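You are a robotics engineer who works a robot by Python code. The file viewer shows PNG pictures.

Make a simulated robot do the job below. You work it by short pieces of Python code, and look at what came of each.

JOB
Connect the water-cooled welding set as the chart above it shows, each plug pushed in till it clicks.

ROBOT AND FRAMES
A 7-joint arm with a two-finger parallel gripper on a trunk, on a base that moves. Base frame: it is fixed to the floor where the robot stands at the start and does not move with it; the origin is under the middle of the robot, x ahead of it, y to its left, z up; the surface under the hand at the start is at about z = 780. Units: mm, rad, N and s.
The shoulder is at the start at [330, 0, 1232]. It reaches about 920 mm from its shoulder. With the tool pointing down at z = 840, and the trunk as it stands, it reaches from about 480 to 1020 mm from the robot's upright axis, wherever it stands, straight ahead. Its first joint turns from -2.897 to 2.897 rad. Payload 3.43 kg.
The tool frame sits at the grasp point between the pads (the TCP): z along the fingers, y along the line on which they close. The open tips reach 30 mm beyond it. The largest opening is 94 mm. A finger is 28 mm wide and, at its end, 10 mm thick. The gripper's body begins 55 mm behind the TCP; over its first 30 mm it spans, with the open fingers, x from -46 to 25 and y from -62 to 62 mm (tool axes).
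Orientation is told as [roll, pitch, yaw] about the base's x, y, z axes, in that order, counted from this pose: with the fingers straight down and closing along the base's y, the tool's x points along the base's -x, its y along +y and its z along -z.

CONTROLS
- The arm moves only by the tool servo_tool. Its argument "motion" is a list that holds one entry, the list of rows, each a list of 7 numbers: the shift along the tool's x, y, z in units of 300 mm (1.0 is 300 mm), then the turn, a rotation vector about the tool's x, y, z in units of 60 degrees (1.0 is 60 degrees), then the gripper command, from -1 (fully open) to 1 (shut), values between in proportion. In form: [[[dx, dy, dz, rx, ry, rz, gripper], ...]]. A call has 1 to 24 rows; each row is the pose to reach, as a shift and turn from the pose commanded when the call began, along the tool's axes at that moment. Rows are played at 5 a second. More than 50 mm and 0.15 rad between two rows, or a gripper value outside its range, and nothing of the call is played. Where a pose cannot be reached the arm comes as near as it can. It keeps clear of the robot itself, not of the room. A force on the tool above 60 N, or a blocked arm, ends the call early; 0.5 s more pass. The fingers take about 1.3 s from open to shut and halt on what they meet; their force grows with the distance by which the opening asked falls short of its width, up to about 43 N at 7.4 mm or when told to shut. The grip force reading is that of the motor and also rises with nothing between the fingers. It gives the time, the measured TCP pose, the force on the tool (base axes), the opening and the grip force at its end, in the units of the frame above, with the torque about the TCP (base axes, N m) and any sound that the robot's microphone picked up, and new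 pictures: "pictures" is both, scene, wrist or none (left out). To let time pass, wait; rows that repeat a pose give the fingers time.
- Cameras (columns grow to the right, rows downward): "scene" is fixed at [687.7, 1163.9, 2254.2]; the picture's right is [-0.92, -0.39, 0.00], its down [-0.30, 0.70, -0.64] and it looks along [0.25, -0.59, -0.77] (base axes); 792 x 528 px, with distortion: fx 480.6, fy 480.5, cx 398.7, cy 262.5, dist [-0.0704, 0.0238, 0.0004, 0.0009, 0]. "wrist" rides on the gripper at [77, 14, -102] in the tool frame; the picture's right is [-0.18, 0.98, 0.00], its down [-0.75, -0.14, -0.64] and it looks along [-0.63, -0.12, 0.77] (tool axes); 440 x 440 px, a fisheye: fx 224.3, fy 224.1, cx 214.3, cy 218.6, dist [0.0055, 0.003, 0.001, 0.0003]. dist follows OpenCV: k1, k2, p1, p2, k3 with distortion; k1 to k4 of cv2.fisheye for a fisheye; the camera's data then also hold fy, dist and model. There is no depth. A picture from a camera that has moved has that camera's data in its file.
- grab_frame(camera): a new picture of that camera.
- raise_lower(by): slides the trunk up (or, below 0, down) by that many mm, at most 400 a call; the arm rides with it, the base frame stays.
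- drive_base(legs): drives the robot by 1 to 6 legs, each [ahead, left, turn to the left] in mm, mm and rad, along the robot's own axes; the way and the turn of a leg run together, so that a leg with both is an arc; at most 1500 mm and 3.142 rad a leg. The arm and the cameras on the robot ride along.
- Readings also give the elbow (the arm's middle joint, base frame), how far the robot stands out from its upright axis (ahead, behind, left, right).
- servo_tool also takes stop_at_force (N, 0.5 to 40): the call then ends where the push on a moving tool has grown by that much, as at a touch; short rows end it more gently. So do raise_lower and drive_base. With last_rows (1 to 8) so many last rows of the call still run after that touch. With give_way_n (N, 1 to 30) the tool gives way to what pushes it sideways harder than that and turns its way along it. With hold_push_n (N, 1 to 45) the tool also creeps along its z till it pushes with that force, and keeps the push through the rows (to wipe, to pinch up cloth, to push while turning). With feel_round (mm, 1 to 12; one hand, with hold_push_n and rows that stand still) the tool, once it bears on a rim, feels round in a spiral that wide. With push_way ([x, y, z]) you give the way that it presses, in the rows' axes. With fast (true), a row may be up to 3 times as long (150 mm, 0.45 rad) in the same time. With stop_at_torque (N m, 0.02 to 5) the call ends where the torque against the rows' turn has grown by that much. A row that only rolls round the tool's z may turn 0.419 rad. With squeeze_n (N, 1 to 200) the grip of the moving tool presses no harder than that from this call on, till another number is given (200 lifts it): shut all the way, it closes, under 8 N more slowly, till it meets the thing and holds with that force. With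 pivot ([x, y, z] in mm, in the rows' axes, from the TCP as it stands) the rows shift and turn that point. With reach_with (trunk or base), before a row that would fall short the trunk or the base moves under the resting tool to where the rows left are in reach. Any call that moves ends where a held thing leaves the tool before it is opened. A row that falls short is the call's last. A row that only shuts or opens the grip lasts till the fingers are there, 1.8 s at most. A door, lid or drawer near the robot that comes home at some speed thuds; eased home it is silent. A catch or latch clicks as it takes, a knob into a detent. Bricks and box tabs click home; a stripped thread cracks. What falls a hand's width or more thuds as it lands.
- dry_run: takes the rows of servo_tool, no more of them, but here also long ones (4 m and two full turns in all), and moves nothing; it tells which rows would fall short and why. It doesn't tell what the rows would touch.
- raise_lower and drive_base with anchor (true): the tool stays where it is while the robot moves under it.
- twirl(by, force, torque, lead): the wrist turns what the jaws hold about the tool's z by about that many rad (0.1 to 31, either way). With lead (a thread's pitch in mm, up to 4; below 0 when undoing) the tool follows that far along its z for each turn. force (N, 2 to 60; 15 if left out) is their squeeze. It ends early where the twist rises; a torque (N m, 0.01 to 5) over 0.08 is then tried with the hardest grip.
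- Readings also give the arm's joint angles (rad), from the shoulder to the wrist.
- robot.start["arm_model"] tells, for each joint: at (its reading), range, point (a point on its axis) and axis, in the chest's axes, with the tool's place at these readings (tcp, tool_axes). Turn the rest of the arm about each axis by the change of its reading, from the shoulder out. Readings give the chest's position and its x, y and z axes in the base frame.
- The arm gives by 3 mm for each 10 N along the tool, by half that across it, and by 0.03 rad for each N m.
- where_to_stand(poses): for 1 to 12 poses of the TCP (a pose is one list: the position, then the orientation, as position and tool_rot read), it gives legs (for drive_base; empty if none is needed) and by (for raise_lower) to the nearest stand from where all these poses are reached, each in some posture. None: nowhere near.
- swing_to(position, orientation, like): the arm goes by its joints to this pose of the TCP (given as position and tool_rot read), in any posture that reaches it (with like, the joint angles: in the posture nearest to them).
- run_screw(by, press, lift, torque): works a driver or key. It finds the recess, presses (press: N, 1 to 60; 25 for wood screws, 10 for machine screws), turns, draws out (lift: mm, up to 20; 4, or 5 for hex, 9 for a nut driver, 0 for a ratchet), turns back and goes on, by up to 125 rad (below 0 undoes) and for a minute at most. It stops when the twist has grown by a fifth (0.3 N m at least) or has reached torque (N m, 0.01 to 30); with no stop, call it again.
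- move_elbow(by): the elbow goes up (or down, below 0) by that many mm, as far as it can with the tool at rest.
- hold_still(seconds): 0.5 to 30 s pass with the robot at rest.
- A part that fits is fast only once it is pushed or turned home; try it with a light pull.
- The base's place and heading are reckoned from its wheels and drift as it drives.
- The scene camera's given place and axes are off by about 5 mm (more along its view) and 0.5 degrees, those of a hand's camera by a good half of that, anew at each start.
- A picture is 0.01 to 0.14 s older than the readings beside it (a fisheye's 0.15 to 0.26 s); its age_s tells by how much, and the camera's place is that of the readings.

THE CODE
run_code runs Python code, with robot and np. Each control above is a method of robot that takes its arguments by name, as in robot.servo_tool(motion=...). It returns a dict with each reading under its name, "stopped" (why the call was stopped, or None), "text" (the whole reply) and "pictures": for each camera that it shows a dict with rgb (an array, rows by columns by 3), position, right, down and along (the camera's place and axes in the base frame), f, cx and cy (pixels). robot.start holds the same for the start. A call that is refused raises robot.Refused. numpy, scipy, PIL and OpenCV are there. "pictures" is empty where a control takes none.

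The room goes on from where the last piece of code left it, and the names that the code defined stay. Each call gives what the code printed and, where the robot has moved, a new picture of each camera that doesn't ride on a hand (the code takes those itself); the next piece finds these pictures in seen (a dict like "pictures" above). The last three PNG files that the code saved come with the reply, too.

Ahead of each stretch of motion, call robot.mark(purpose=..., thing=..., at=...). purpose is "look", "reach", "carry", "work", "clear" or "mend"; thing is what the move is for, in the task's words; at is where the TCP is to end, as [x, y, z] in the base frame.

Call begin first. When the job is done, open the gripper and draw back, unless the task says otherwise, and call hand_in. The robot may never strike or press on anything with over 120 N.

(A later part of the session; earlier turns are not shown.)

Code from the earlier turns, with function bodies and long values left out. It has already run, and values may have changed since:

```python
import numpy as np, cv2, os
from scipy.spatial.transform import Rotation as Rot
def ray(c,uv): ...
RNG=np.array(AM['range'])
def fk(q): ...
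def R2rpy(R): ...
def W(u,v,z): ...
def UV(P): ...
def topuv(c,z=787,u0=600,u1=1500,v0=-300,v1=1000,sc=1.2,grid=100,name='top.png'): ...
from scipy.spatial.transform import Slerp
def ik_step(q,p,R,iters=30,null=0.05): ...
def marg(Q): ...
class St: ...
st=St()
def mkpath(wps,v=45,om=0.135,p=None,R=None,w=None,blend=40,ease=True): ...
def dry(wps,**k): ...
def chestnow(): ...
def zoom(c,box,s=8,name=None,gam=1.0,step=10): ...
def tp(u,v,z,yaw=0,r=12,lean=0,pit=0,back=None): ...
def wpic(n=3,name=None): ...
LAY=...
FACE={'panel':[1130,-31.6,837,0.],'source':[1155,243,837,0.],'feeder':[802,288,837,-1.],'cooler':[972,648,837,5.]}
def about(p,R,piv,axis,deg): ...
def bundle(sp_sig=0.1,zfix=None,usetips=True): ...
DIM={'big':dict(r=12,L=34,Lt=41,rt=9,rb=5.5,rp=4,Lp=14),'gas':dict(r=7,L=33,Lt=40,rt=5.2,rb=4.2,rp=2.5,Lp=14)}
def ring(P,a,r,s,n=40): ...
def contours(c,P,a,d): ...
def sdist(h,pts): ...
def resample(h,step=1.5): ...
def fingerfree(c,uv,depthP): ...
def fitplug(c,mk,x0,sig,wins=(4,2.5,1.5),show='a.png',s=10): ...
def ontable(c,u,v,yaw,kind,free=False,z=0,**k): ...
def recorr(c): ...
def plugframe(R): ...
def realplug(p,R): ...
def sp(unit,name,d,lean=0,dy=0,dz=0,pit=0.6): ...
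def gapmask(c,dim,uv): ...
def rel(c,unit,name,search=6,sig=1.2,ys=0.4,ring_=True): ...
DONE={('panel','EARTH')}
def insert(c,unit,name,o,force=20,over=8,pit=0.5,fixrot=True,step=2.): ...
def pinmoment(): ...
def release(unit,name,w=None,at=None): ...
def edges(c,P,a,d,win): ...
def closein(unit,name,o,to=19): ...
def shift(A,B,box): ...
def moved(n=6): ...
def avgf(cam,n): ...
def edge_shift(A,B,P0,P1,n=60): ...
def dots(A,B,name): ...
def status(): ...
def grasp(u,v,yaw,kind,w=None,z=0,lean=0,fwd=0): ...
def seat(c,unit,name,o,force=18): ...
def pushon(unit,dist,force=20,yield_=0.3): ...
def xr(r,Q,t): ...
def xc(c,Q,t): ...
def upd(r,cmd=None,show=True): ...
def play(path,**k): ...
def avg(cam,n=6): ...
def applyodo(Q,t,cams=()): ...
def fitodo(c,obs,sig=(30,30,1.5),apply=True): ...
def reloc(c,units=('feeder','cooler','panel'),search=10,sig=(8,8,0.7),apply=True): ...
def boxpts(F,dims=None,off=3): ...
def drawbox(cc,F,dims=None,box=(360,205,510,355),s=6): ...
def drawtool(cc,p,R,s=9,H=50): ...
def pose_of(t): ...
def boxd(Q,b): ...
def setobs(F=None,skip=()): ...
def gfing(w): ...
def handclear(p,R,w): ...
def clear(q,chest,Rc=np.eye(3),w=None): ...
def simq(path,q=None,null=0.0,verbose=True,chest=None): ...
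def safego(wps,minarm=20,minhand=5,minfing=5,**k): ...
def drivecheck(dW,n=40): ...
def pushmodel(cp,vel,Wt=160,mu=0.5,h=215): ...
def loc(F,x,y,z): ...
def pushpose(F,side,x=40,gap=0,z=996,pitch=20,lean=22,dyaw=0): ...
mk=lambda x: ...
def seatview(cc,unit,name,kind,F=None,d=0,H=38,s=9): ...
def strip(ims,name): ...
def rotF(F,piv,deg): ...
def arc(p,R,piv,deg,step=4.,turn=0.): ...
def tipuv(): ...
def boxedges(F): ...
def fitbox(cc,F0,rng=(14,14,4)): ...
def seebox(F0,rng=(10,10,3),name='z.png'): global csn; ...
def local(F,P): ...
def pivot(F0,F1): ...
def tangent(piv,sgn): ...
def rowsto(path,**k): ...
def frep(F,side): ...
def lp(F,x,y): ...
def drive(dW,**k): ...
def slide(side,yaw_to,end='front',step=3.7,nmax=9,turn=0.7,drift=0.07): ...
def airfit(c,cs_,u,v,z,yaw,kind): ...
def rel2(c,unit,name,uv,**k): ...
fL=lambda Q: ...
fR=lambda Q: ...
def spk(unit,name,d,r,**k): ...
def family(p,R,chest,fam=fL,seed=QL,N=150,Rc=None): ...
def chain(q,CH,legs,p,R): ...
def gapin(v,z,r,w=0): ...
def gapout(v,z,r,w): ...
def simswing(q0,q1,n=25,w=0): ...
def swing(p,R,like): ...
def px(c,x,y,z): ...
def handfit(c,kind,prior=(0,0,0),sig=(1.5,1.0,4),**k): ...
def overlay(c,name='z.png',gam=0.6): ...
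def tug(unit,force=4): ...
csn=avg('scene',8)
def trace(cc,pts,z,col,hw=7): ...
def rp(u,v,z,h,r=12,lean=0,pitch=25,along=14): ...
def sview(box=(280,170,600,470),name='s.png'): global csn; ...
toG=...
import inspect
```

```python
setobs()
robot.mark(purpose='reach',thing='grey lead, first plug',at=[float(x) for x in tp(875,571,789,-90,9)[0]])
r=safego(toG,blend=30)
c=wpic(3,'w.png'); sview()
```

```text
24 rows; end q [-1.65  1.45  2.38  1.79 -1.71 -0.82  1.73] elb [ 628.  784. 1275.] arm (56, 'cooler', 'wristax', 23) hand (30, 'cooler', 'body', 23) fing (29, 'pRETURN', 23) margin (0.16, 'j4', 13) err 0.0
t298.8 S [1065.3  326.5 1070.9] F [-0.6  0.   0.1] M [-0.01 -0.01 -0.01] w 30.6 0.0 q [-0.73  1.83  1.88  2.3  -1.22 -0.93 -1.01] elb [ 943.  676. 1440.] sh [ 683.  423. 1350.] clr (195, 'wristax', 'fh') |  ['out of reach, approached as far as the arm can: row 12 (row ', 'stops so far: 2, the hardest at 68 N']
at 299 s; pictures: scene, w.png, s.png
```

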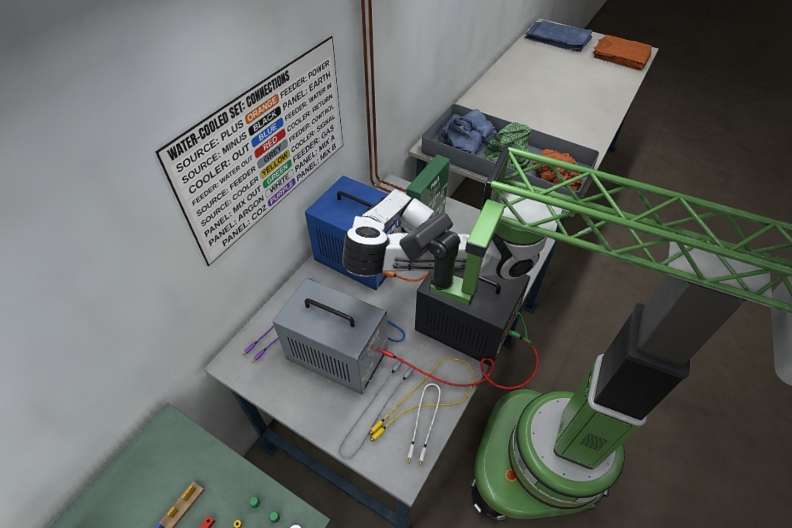

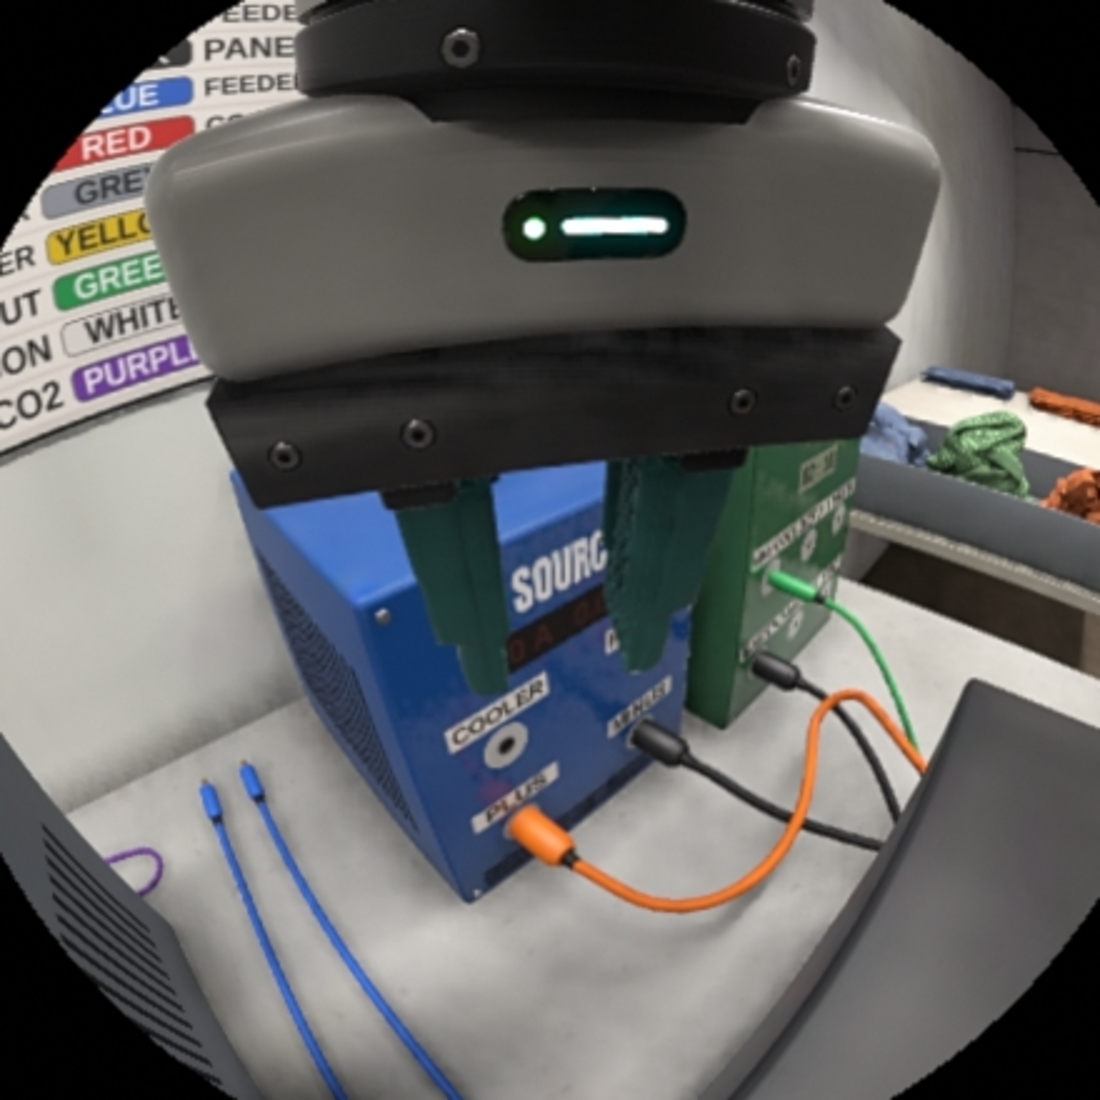

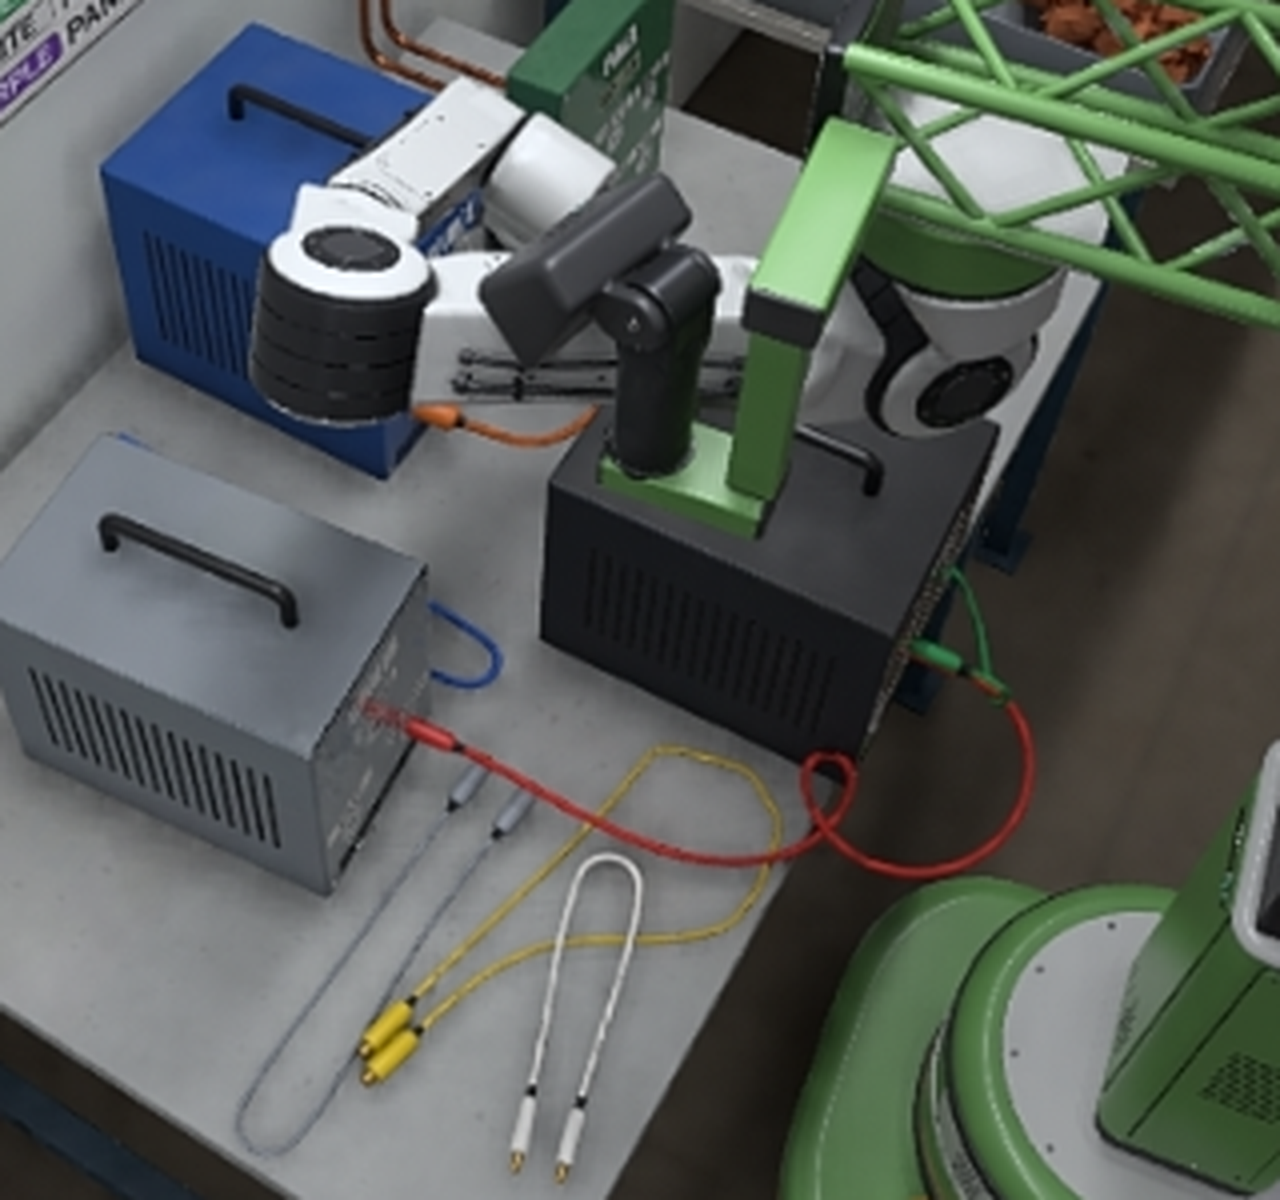

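```python
print(st.r['text']); print(RNG)
```

```text
time_s: 298.8
position: [1077.8, 187.0, 1096.4]
tool_rot: [0.0, -0.386, -0.702]
contact_force: [-0.6, 0.1, 0.1]
ft_torque: [-0.01, -0.01, -0.01]
grip_width: 30.6
finger_force: 0.0
joint angles: [-0.731, 1.834, 1.878, 2.3, -1.218, -0.932, -1.007]
elbow: [1029.2, 530.8, 1440.0]
out of reach, approached as far as the arm can: row 12 (row 12: the arm would meet the robot's body; short by 35.0 mm and 0.087 rad)
joints allow a turn about the tool's z of: [0.175, 0.0]
trunk travel left (down, up): [-546.0, 64.0]
robot x, y, heading: [406.4, 314.3, -0.003]
stands out: [722.0, 450.0, 318.0, 314.0]
chest position: [736.3, 316.8, 1350.3]
chest axes: [[1.0, -0.003, -0.0002], [0.003, 1.0, -0.0001], [0.0002, 0.0001, 1.0]]
stops so far: 2, the hardest at 68 N
[[-2.86234  2.86234]
 [-1.15192  2.16421]
 [-2.56563  2.56563]
 [ 0.03491  2.56563]
 [-2.86234  2.86234]
 [-2.00713  2.00713]
 [-3.00197  3.00197]]
at 299 s; pictures: none, as the robot has not moved
```

```python
print(UV(st.p))
print([ (UV(a[0]).round(0), np.round(R2rpy(a[1]),2)) for a in toG])
r=dry(toG[2:],blend=30)
q=np.array(st.r['joint angles']); ch,Rc=chestnow()
for qq in family(st.p,st.R,ch): print(qq.round(2),UV(Rc@fk(qq)[2][3]+ch).round(),min((v[0],k,v[1]) for k,v in clear(qq,ch,Rc).items()))
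```

```text
[1039.81543034  342.48324097 1096.4       ]
[(array([1000.,   90., 1090.]), array([ 0.  , -0.38, -0.32])), (array([1050.,  330., 1100.]), array([ 0.  , -0.38, -0.67])), (array([ 890.,  588., 1101.]), array([ 0.  , -0.38, -1.37])), (array([867., 660., 966.]), array([ 0.  , -0.38, -1.68])), (array([873., 635., 876.]), array([ 0.  , -0.38, -1.71]))]
would fall short: row 1, 2, 3, 4, 5, 6, 7, 8, 9, 10, 11, 12, 13 (row 1: the arm would meet the robot's body; short by 25.0 mm and 0.052 rad; another posture of the arm reaches the last pose; with reach_with the robot looks for a place from which the rows are in reach)
[-0.83  0.7   1.19  2.34 -0.84 -1.99 -0.3 ] [ 852.  609. 1075.] (68, 'elb', 'cooler')
[-0.88  0.95  1.37  2.32 -0.98 -1.78 -0.5 ] [ 875.  664. 1141.] (98, 'elb', 'ch')
[-0.88  1.18  1.51  2.31 -1.07 -1.57 -0.64] [ 895.  696. 1210.] (131, 'elb', 'ch')
[-0.85  1.42  1.64  2.3  -1.15 -1.35 -0.78] [ 915.  709. 1291.] (137, 'hand', 'fh')
[-0.79  1.67  1.78  2.3  -1.2  -1.1  -0.91] [ 933.  698. 1379.] (137, 'hand', 'fh')
[-0.71  1.88  1.91  2.3  -1.22 -0.88 -1.03] [ 945.  668. 1452.] (137, 'hand', 'fh')
[-0.62  2.05  2.05  2.3  -1.22 -0.7  -1.15] [ 952.  629. 1506.] (137, 'hand', 'fh')
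at 299 s; pictures: scene
```

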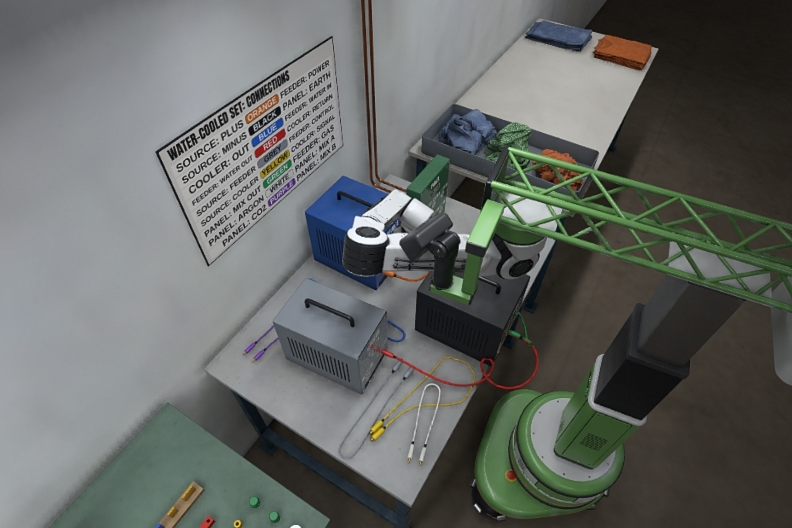

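```python
def simel(path,q,chest=None):
    ch,Rc=chestnow(); ch=ch if chest is None else chest; out=[]
    for (p,R,w) in path:
        q,e,er=ik_step(q,Rc.T@(p-ch),Rc.T@R,iters=9,null=0 if marg(q)>0.15 else 0.3); out.append((round(q[0],2),round(q[1],2),int((Rc@fk(q)[2][3]+ch)[2]-ch[2])))
    print([tuple(map(float,x)) for x in out]); return q
fam=family(st.p,st.R,ch)
path=mkpath(toG[2:],blend=30)
for q0 in fam[1:5]:
    print(q0.round(2)); simq(path,q0); simel(path,q0)
```

```text
[-0.88  0.95  1.37  2.32 -0.98 -1.78 -0.5 ]
13 rows; end q [-1.99  1.    2.    1.79 -1.29 -1.41  1.78] elb [ 551.  698. 1138.] arm (58, 'cooler', 'wristax', 12) hand (30, 'cooler', 'body', 12) fing (29, 'pRETURN', 12) margin (0.15, 'j4', 2) err 0.0
[(-0.98, 0.95, -209.0), (-1.17, 0.96, -207.0), (-1.36, 0.99, -201.0), (-1.54, 1.1, -166.0), (-1.7, 1.14, -156.0), (-1.83, 1.17, -145.0), (-1.92, 1.19, -140.0), (-1.97, 1.17, -150.0), (-2.0, 1.14, -160.0), (-2.0, 1.12, -168.0), (-2.0, 1.08, -184.0), (-1.99, 1.03, -204.0), (-1.99, 1.0, -212.0)]
[-0.88  1.18  1.51  2.31 -1.07 -1.57 -0.64]
13 rows; end q [-1.92  1.11  2.07  1.79 -1.38 -1.28  1.75] elb [ 560.  724. 1169.] arm (57, 'cooler', 'wristax', 12) hand (30, 'cooler', 'body', 12) fing (29, 'pRETURN', 12) margin (0.15, 'j4', 2) err 0.0
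[(-0.98, 1.19, -137.0), (-1.16, 1.21, -131.0), (-1.35, 1.24, -122.0), (-1.52, 1.27, -111.0), (-1.68, 1.3, -101.0), (-1.81, 1.33, -91.0), (-1.91, 1.34, -89.0), (-1.94, 1.31, -102.0), (-1.96, 1.28, -116.0), (-1.96, 1.25, -129.0), (-1.95, 1.2, -147.0), (-1.93, 1.14, -171.0), (-1.92, 1.11, -181.0)]
[-0.85  1.42  1.64  2.3  -1.15 -1.35 -0.78]
13 rows; end q [-1.81  1.26  2.2   1.78 -1.51 -1.08  1.72] elb [ 582.  755. 1216.] arm (56, 'cooler', 'wristax', 12) hand (30, 'cooler', 'body', 12) fing (29, 'pRETURN', 12) margin (0.16, 'j4', 2) err 0.0
[(-0.95, 1.43, -54.0), (-1.12, 1.46, -45.0), (-1.3, 1.5, -32.0), (-1.47, 1.54, -20.0), (-1.63, 1.56, -11.0), (-1.77, 1.58, -6.0), (-1.86, 1.57, -9.0), (-1.88, 1.53, -28.0), (-1.89, 1.48, -49.0), (-1.88, 1.43, -69.0), (-1.85, 1.37, -94.0), (-1.83, 1.29, -121.0), (-1.81, 1.26, -134.0)]
[-0.79  1.67  1.78  2.3  -1.2  -1.1  -0.91]
13 rows; end q [-1.7   1.39  2.33  1.78 -1.65 -0.89  1.72] elb [ 614.  777. 1259.] arm (56, 'cooler', 'wristax', 12) hand (30, 'cooler', 'body', 12) fing (29, 'pRETURN', 12) margin (0.16, 'j4', 2) err 0.0
[(-0.88, 1.69, 35.0), (-1.05, 1.73, 48.0), (-1.21, 1.78, 65.0), (-1.38, 1.82, 80.0), (-1.54, 1.84, 84.0), (-1.69, 1.83, 79.0), (-1.79, 1.79, 66.0), (-1.8, 1.73, 39.0), (-1.8, 1.65, 10.0), (-1.78, 1.59, -16.0), (-1.76, 1.51, -45.0), (-1.72, 1.43, -76.0), (-1.7, 1.39, -90.0)]
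at 299 s; pictures: none, as the robot has not moved
```

```python
upd(robot.move_elbow(by=-195),(st.p,st.R))
r=dry(toG[2:],blend=30)
if 'short' not in r['text']:
    r=safego(toG[2:],blend=30)
c=wpic(3,'w.png'); sview()
```

```text
t299.2 S [1065.3  326.  1070.7] F [-0.5 -1.3  1. ] M [ 0.02 -0.01  0.02] w 30.6 0.0 q [-0.73  1.83  1.88  2.3  -1.22 -0.93 -1.01] elb [ 944.  677. 1434.] sh [ 683.  423. 1350.] clr (195, 'wristax', 'fh') |  ['out of reach, approached as far as the arm can: row 1', 'stops so far: 2, the hardest at 68 N']
would fall short: row 1, 2, 3, 4, 5, 6, 7, 8, 9, 10, 11, 12, 13 (row 1: the arm would meet the robot's body; short by 25.0 mm and 0.052 rad; another posture of the arm reaches the last pose; with reach_with the robot looks for a place from which the rows are in reach)
at 299 s; pictures: scene, w.png, s.png
```

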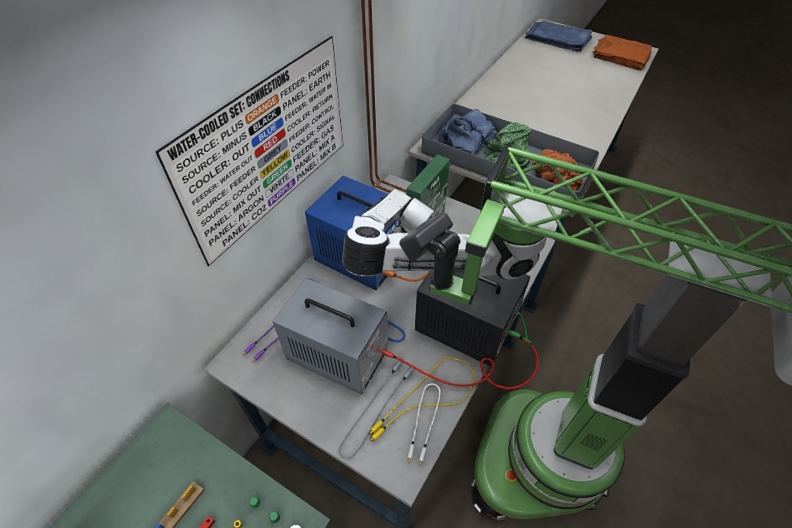

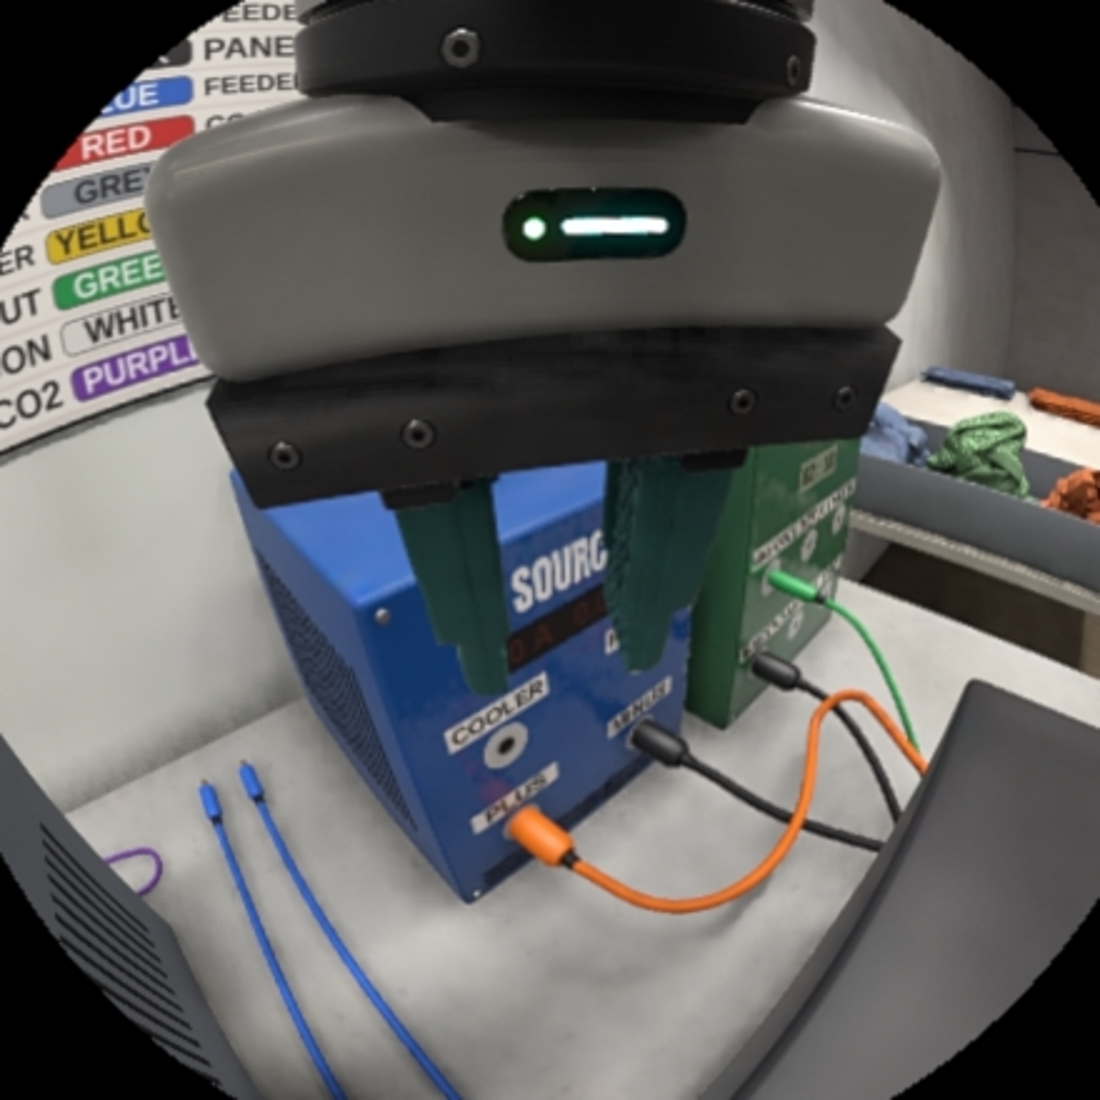

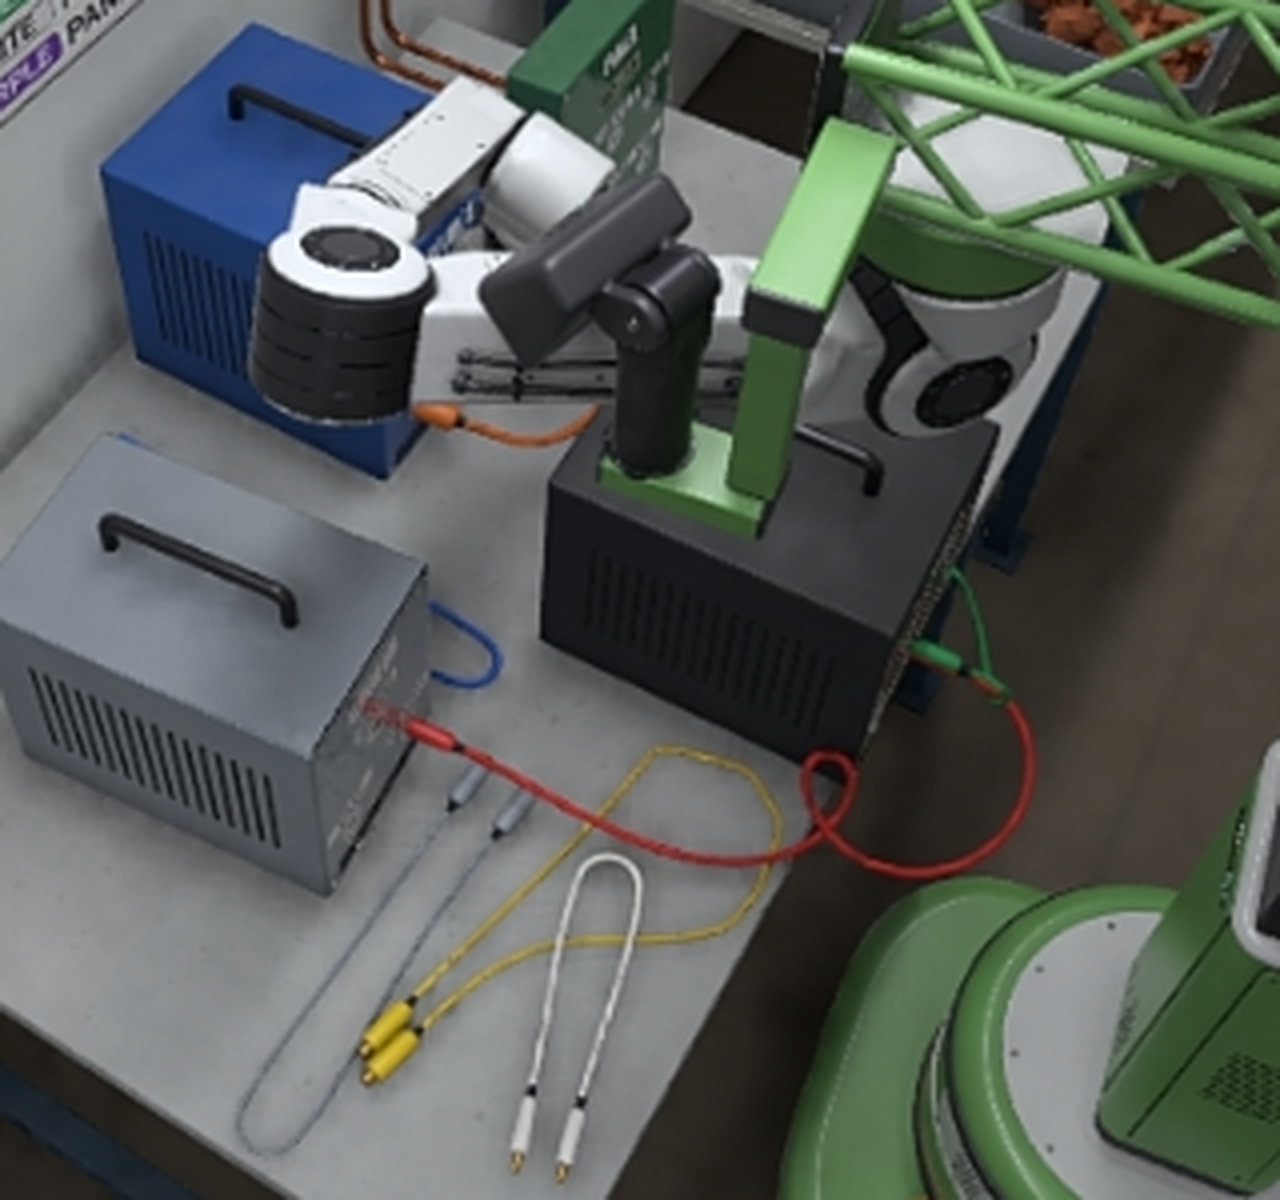

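```python
c0=robot.start['pictures']['scene']; print(robot.start['text'][:900])
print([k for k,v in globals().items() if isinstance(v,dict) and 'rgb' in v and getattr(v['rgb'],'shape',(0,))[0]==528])
zoom(c0,(500,150,720,400),6,name='a.png',step=20); zoom(csn,(380,160,560,330),8,name='b.png',step=10)
```

```text
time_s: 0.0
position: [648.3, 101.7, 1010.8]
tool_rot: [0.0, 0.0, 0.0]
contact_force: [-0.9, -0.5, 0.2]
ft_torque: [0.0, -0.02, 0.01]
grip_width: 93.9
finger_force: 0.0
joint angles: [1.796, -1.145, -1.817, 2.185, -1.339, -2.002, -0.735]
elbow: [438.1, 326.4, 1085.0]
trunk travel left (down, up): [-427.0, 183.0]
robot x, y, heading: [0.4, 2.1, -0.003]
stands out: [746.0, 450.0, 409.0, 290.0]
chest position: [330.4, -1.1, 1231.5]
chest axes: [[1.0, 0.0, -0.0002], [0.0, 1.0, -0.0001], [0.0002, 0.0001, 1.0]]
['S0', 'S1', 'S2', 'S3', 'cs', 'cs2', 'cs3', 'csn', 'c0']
at 299 s; pictures: a.png, b.png
```

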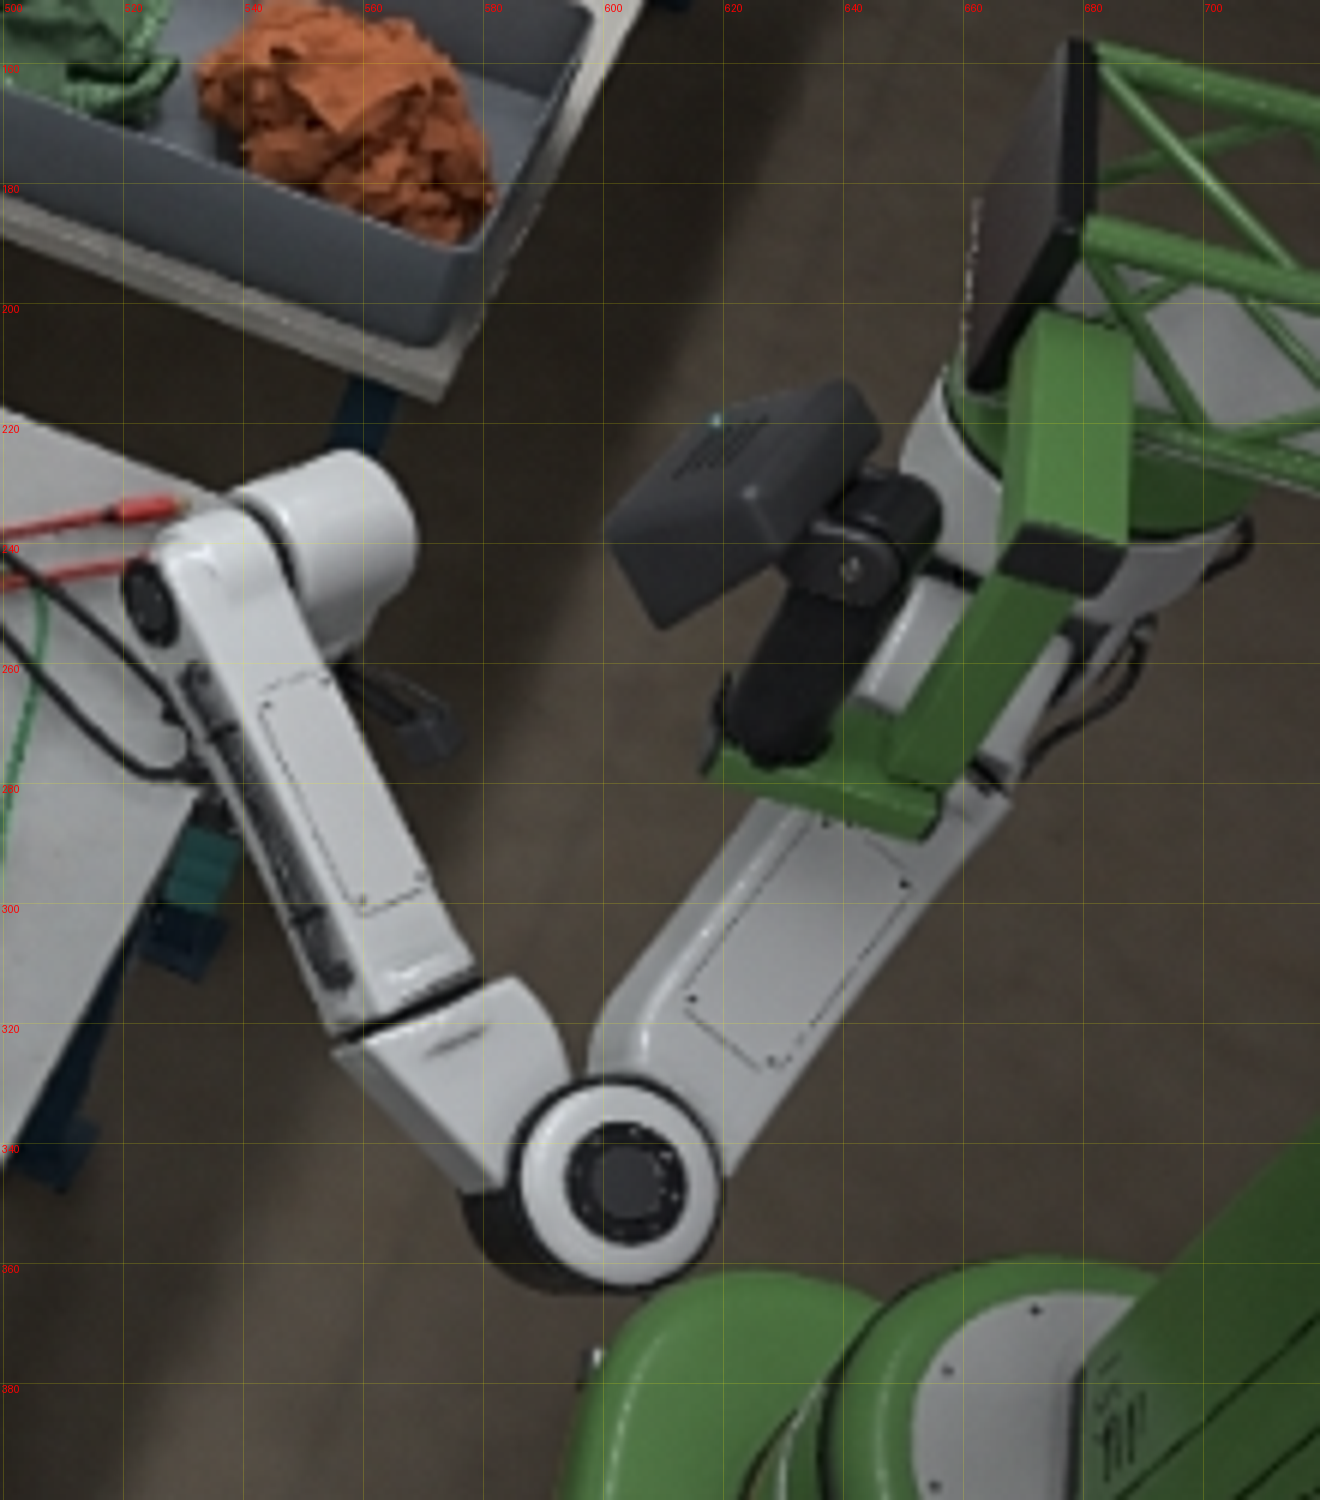

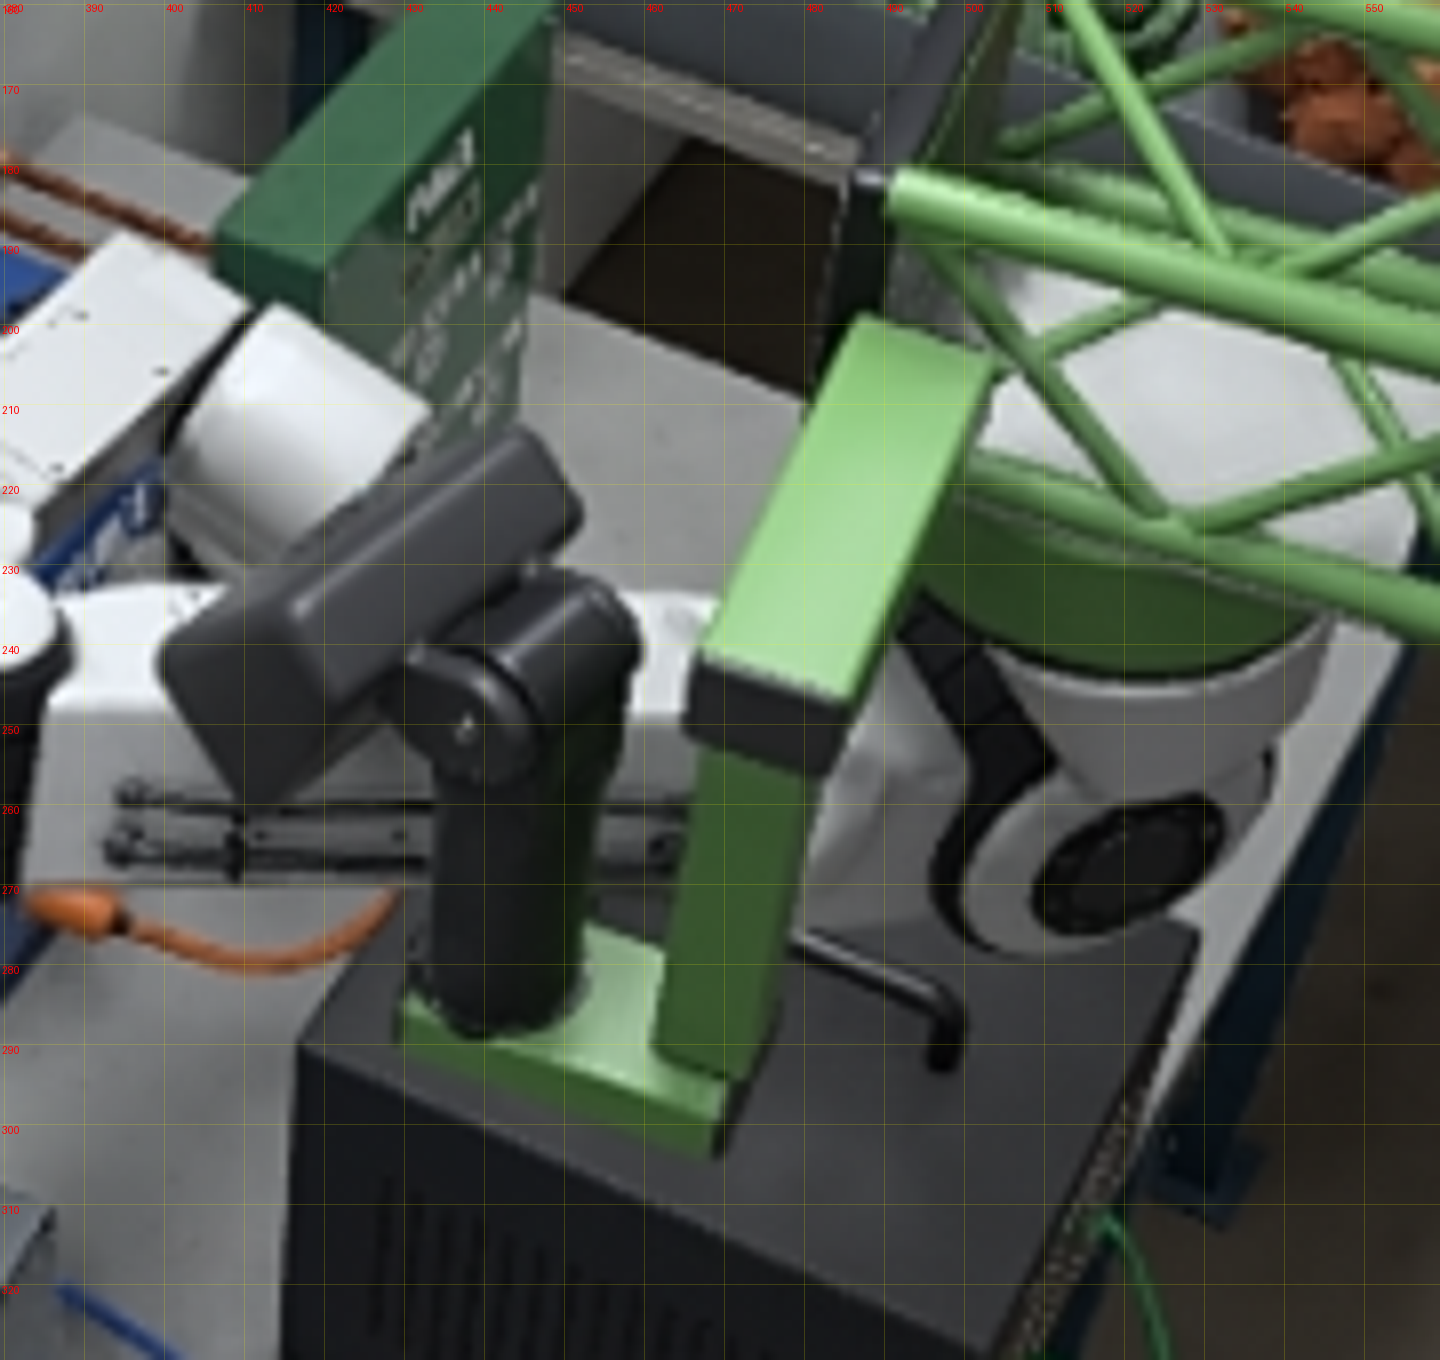

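```python
ch,Rc=chestnow(); ch0=np.array([330.4,-1.1,1231.5])
def tri(a,b):
    ra=ray(c0,np.array([a],float))[0]; rb=ray(csn,np.array([b],float))[0]
    A=np.array(c0['position'])-ch0; B=np.array(csn['position'])-ch
    s=np.linalg.lstsq(np.c_[ra,-rb],B-A,rcond=None)[0]; return ((A+ra*s[0]+B+rb*s[1])/2).round(), np.linalg.norm(A+ra*s[0]-B-rb*s[1]).round(1)
print('plate rear-left bottom',tri((653,289.5),(468,304.3)))
print('plate front-left bottom',tri((617.5,280),(429,290)))
print('plate rear-left top',tri((654,285),(468.5,299)))
print('pan joint',tri((641,244),(437.5,250.5)))
print('arm end top front',tri((669,237),(466.5,241)))
print('head low corner',tri((610,254.5),(411,261)))
print(ch, Rc@fk(np.array(st.r['joint angles']))[2][3])
```

```text
plate rear-left bottom (array([ 46., 243.,  56.]), np.float64(7.2))
plate front-left bottom (array([135., 243.,  55.]), np.float64(12.9))
plate rear-left top (array([ 48., 237.,  67.]), np.float64(7.1))
pan joint (array([126., 239., 190.]), np.float64(7.3))
arm end top front (array([ 75., 223., 222.]), np.float64(9.5))
head low corner (array([180., 242., 133.]), np.float64(11.0))
[ 736.86425726  320.55299367 1350.3       ] [293.7592684  212.96824681  85.4904161 ]
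at 299 s; pictures: none, as the robot has not moved
```

```python
def brk(q):
    p,R,pts,axs=fk(q); t=np.linspace(0,1,25)[:,None]; X=pts[1]+(pts[3]-pts[1])*t
    lo=np.array([44,188,55]); hi=np.array([137,245,260]); d=np.maximum(np.maximum(lo-X,X-hi),0)
    return round(float(np.linalg.norm(d,axis=1).min()))
print('now',brk(np.array(st.r['joint angles'])))
_simq=simq if '_simq' not in globals() else _simq
def simq(path,q=None,null=0.0,verbose=True,chest=None):
    ch,Rc=chestnow(); ch=ch if chest is None else chest; qq=np.array(st.r['joint angles']) if q is None else q; b=(999,)
    for i,(p,R,w) in enumerate(path):
        qq,e,er=ik_step(qq,Rc.T@(p-ch),Rc.T@R,iters=9,null=null if marg(qq)>0.15 else 0.3); b=min(b,(brk(qq),i))
    st.brk=b[0]
    if b[0]<110 and verbose: print('BRACKET',b,end=' ')
    return _simq(path,q,null,verbose,chest)
for du,dv in((40,-30),(60,-30),(70,-10),(50,-60),(80,-40)):
    p=st.p+W(du,dv,0); print(du,dv,[(round(qq[0],2),round(qq[1],2),brk(qq)) for qq in family(p,st.R,ch,N=400) if 1.1<qq[1]<1.95], handclear(p,st.R,30))
```

```text
now 71
40 -30 [(np.float64(-0.74), np.float64(1.29), 132), (np.float64(-0.72), np.float64(1.49), 105), (np.float64(-0.67), np.float64(1.68), 91), (np.float64(-0.61), np.float64(1.86), 98)] {'body': (98, 'source'), 'cam': (133, 'feeder'), 'fing': (48, 'source')}
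60 -30 [(np.float64(-0.73), np.float64(1.25), 140), (np.float64(-0.71), np.float64(1.44), 114), (np.float64(-0.68), np.float64(1.62), 95), (np.float64(-0.63), np.float64(1.79), 95), (np.float64(-0.55), np.float64(1.94), 108)] {'body': (89, 'source'), 'cam': (139, 'feeder'), 'fing': (35, 'source')}
70 -10 [(np.float64(-0.77), np.float64(1.18), 147), (np.float64(-0.77), np.float64(1.37), 116), (np.float64(-0.74), np.float64(1.56), 92), (np.float64(-0.7), np.float64(1.73), 82), (np.float64(-0.63), np.float64(1.89), 91)] {'body': (88, 'source'), 'cam': (143, 'feeder'), 'fing': (31, 'source')}
50 -60 [(np.float64(-0.64), np.float64(1.1), 169), (np.float64(-0.64), np.float64(1.28), 145), (np.float64(-0.62), np.float64(1.46), 123), (np.float64(-0.58), np.float64(1.65), 111), (np.float64(-0.53), np.float64(1.81), 114)] {'body': (94, 'source'), 'cam': (130, 'fh'), 'fing': (41, 'source')}
80 -40 [(np.float64(-0.67), np.float64(1.16), 158), (np.float64(-0.67), np.float64(1.35), 130), (np.float64(-0.65), np.float64(1.53), 110), (np.float64(-0.61), np.float64(1.7), 102), (np.float64(-0.56), np.float64(1.85), 108)] {'body': (81, 'source'), 'cam': (147, 'feeder'), 'fing': (26, 'source')}
at 299 s; pictures: none, as the robot has not moved
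```

```python
robot.mark(purpose='mend',thing='lower the elbow under the head bracket, on the way to the grey plug',at=[float(x) for x in st.p+W(40,-30,0)])
safego([(st.p+W(40,-30,0),st.R,30)])
upd(robot.move_elbow(by=-195),(st.p,st.R))
rest=[(W(1010,420,1104),toG[1][1] if False else Slerp([0,1],Rot.from_matrix([st.R,toG[2][1]]))(0.4).as_matrix(),28)]+toG[2:]
r=dry(rest,blend=30); simq(mkpath(rest,blend=30))
if 'short' not in r['text'] and st.brk>80:
    robot.mark(purpose='reach',thing='grey lead, first plug',at=[float(x) for x in tp(875,571,789,-90,9)[0]])
    r=safego(rest,blend=30)
c=wpic(3,'w.png'); sview()
```

```text
BRACKET (82, 0) 2 rows; end q [-0.63  1.81  1.88  2.15 -1.28 -0.93 -0.95] elb [ 970.  648. 1428.] arm (199, 'fh', 'wristax', 0) hand (98, 'source', 'body', 1) fing (48, 'source', 1) margin (0.34, 'j4', 0) err 0.0
t300.3 S [1102.6  296.7 1075.1] F [ 0.8 -0.1  0.1] M [0.02 0.03 0.  ] w 30.6 0.0 q [-0.63  1.81  1.86  2.16 -1.29 -0.95 -0.95] elb [ 968.  652. 1427.] sh [ 683.  423. 1350.] clr (209, 'wristax', 'fh') |  ['stops so far: 2, the hardest at 68 N']
t302.0 S [1102.8  297.2 1074.9] F [-0.3 -0.7 -0.5] M [-0.04 -0.02 -0.03] w 30.6 0.1 q [-0.74  1.29  1.52  2.17 -1.11 -1.48 -0.7 ] elb [ 941.  674. 1249.] sh [ 683.  423. 1351.] clr (147, 'elb', 'ch') |  ['stops so far: 2, the hardest at 68 N']
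every row is in reach
BRACKET (96, 4) 14 rows; end q [-1.89  1.15  2.11  1.78 -1.42 -1.23  1.74] elb [ 565.  733. 1183.] arm (56, 'cooler', 'wristax', 13) hand (30, 'cooler', 'body', 13) fing (29, 'pRETURN', 13) margin (0.2, 'j4', 4) err 0.0
BRACKET (96, 4) 14 rows; end q [-1.89  1.15  2.11  1.78 -1.42 -1.23  1.74] elb [ 565.  733. 1183.] arm (56, 'cooler', 'wristax', 13) hand (30, 'cooler', 'body', 13) fing (29, 'pRETURN', 13) margin (0.2, 'j4', 4) err 0.0
t305.3 S [868.7 605.7 853. ] F [ 0.5 -0.3 -0.4] M [ 0.02  0.02 -0.04] w 28.3 0.1 q [-1.91  1.14  2.1   1.8  -1.4  -1.25  1.74] elb [ 561.  732. 1181.] sh [ 683.  423. 1349.] clr (60, 'wristax', 'cooler') |  ['stops so far: 2, the hardest at 68 N']
at 305 s; pictures: scene, w.png, s.png
```

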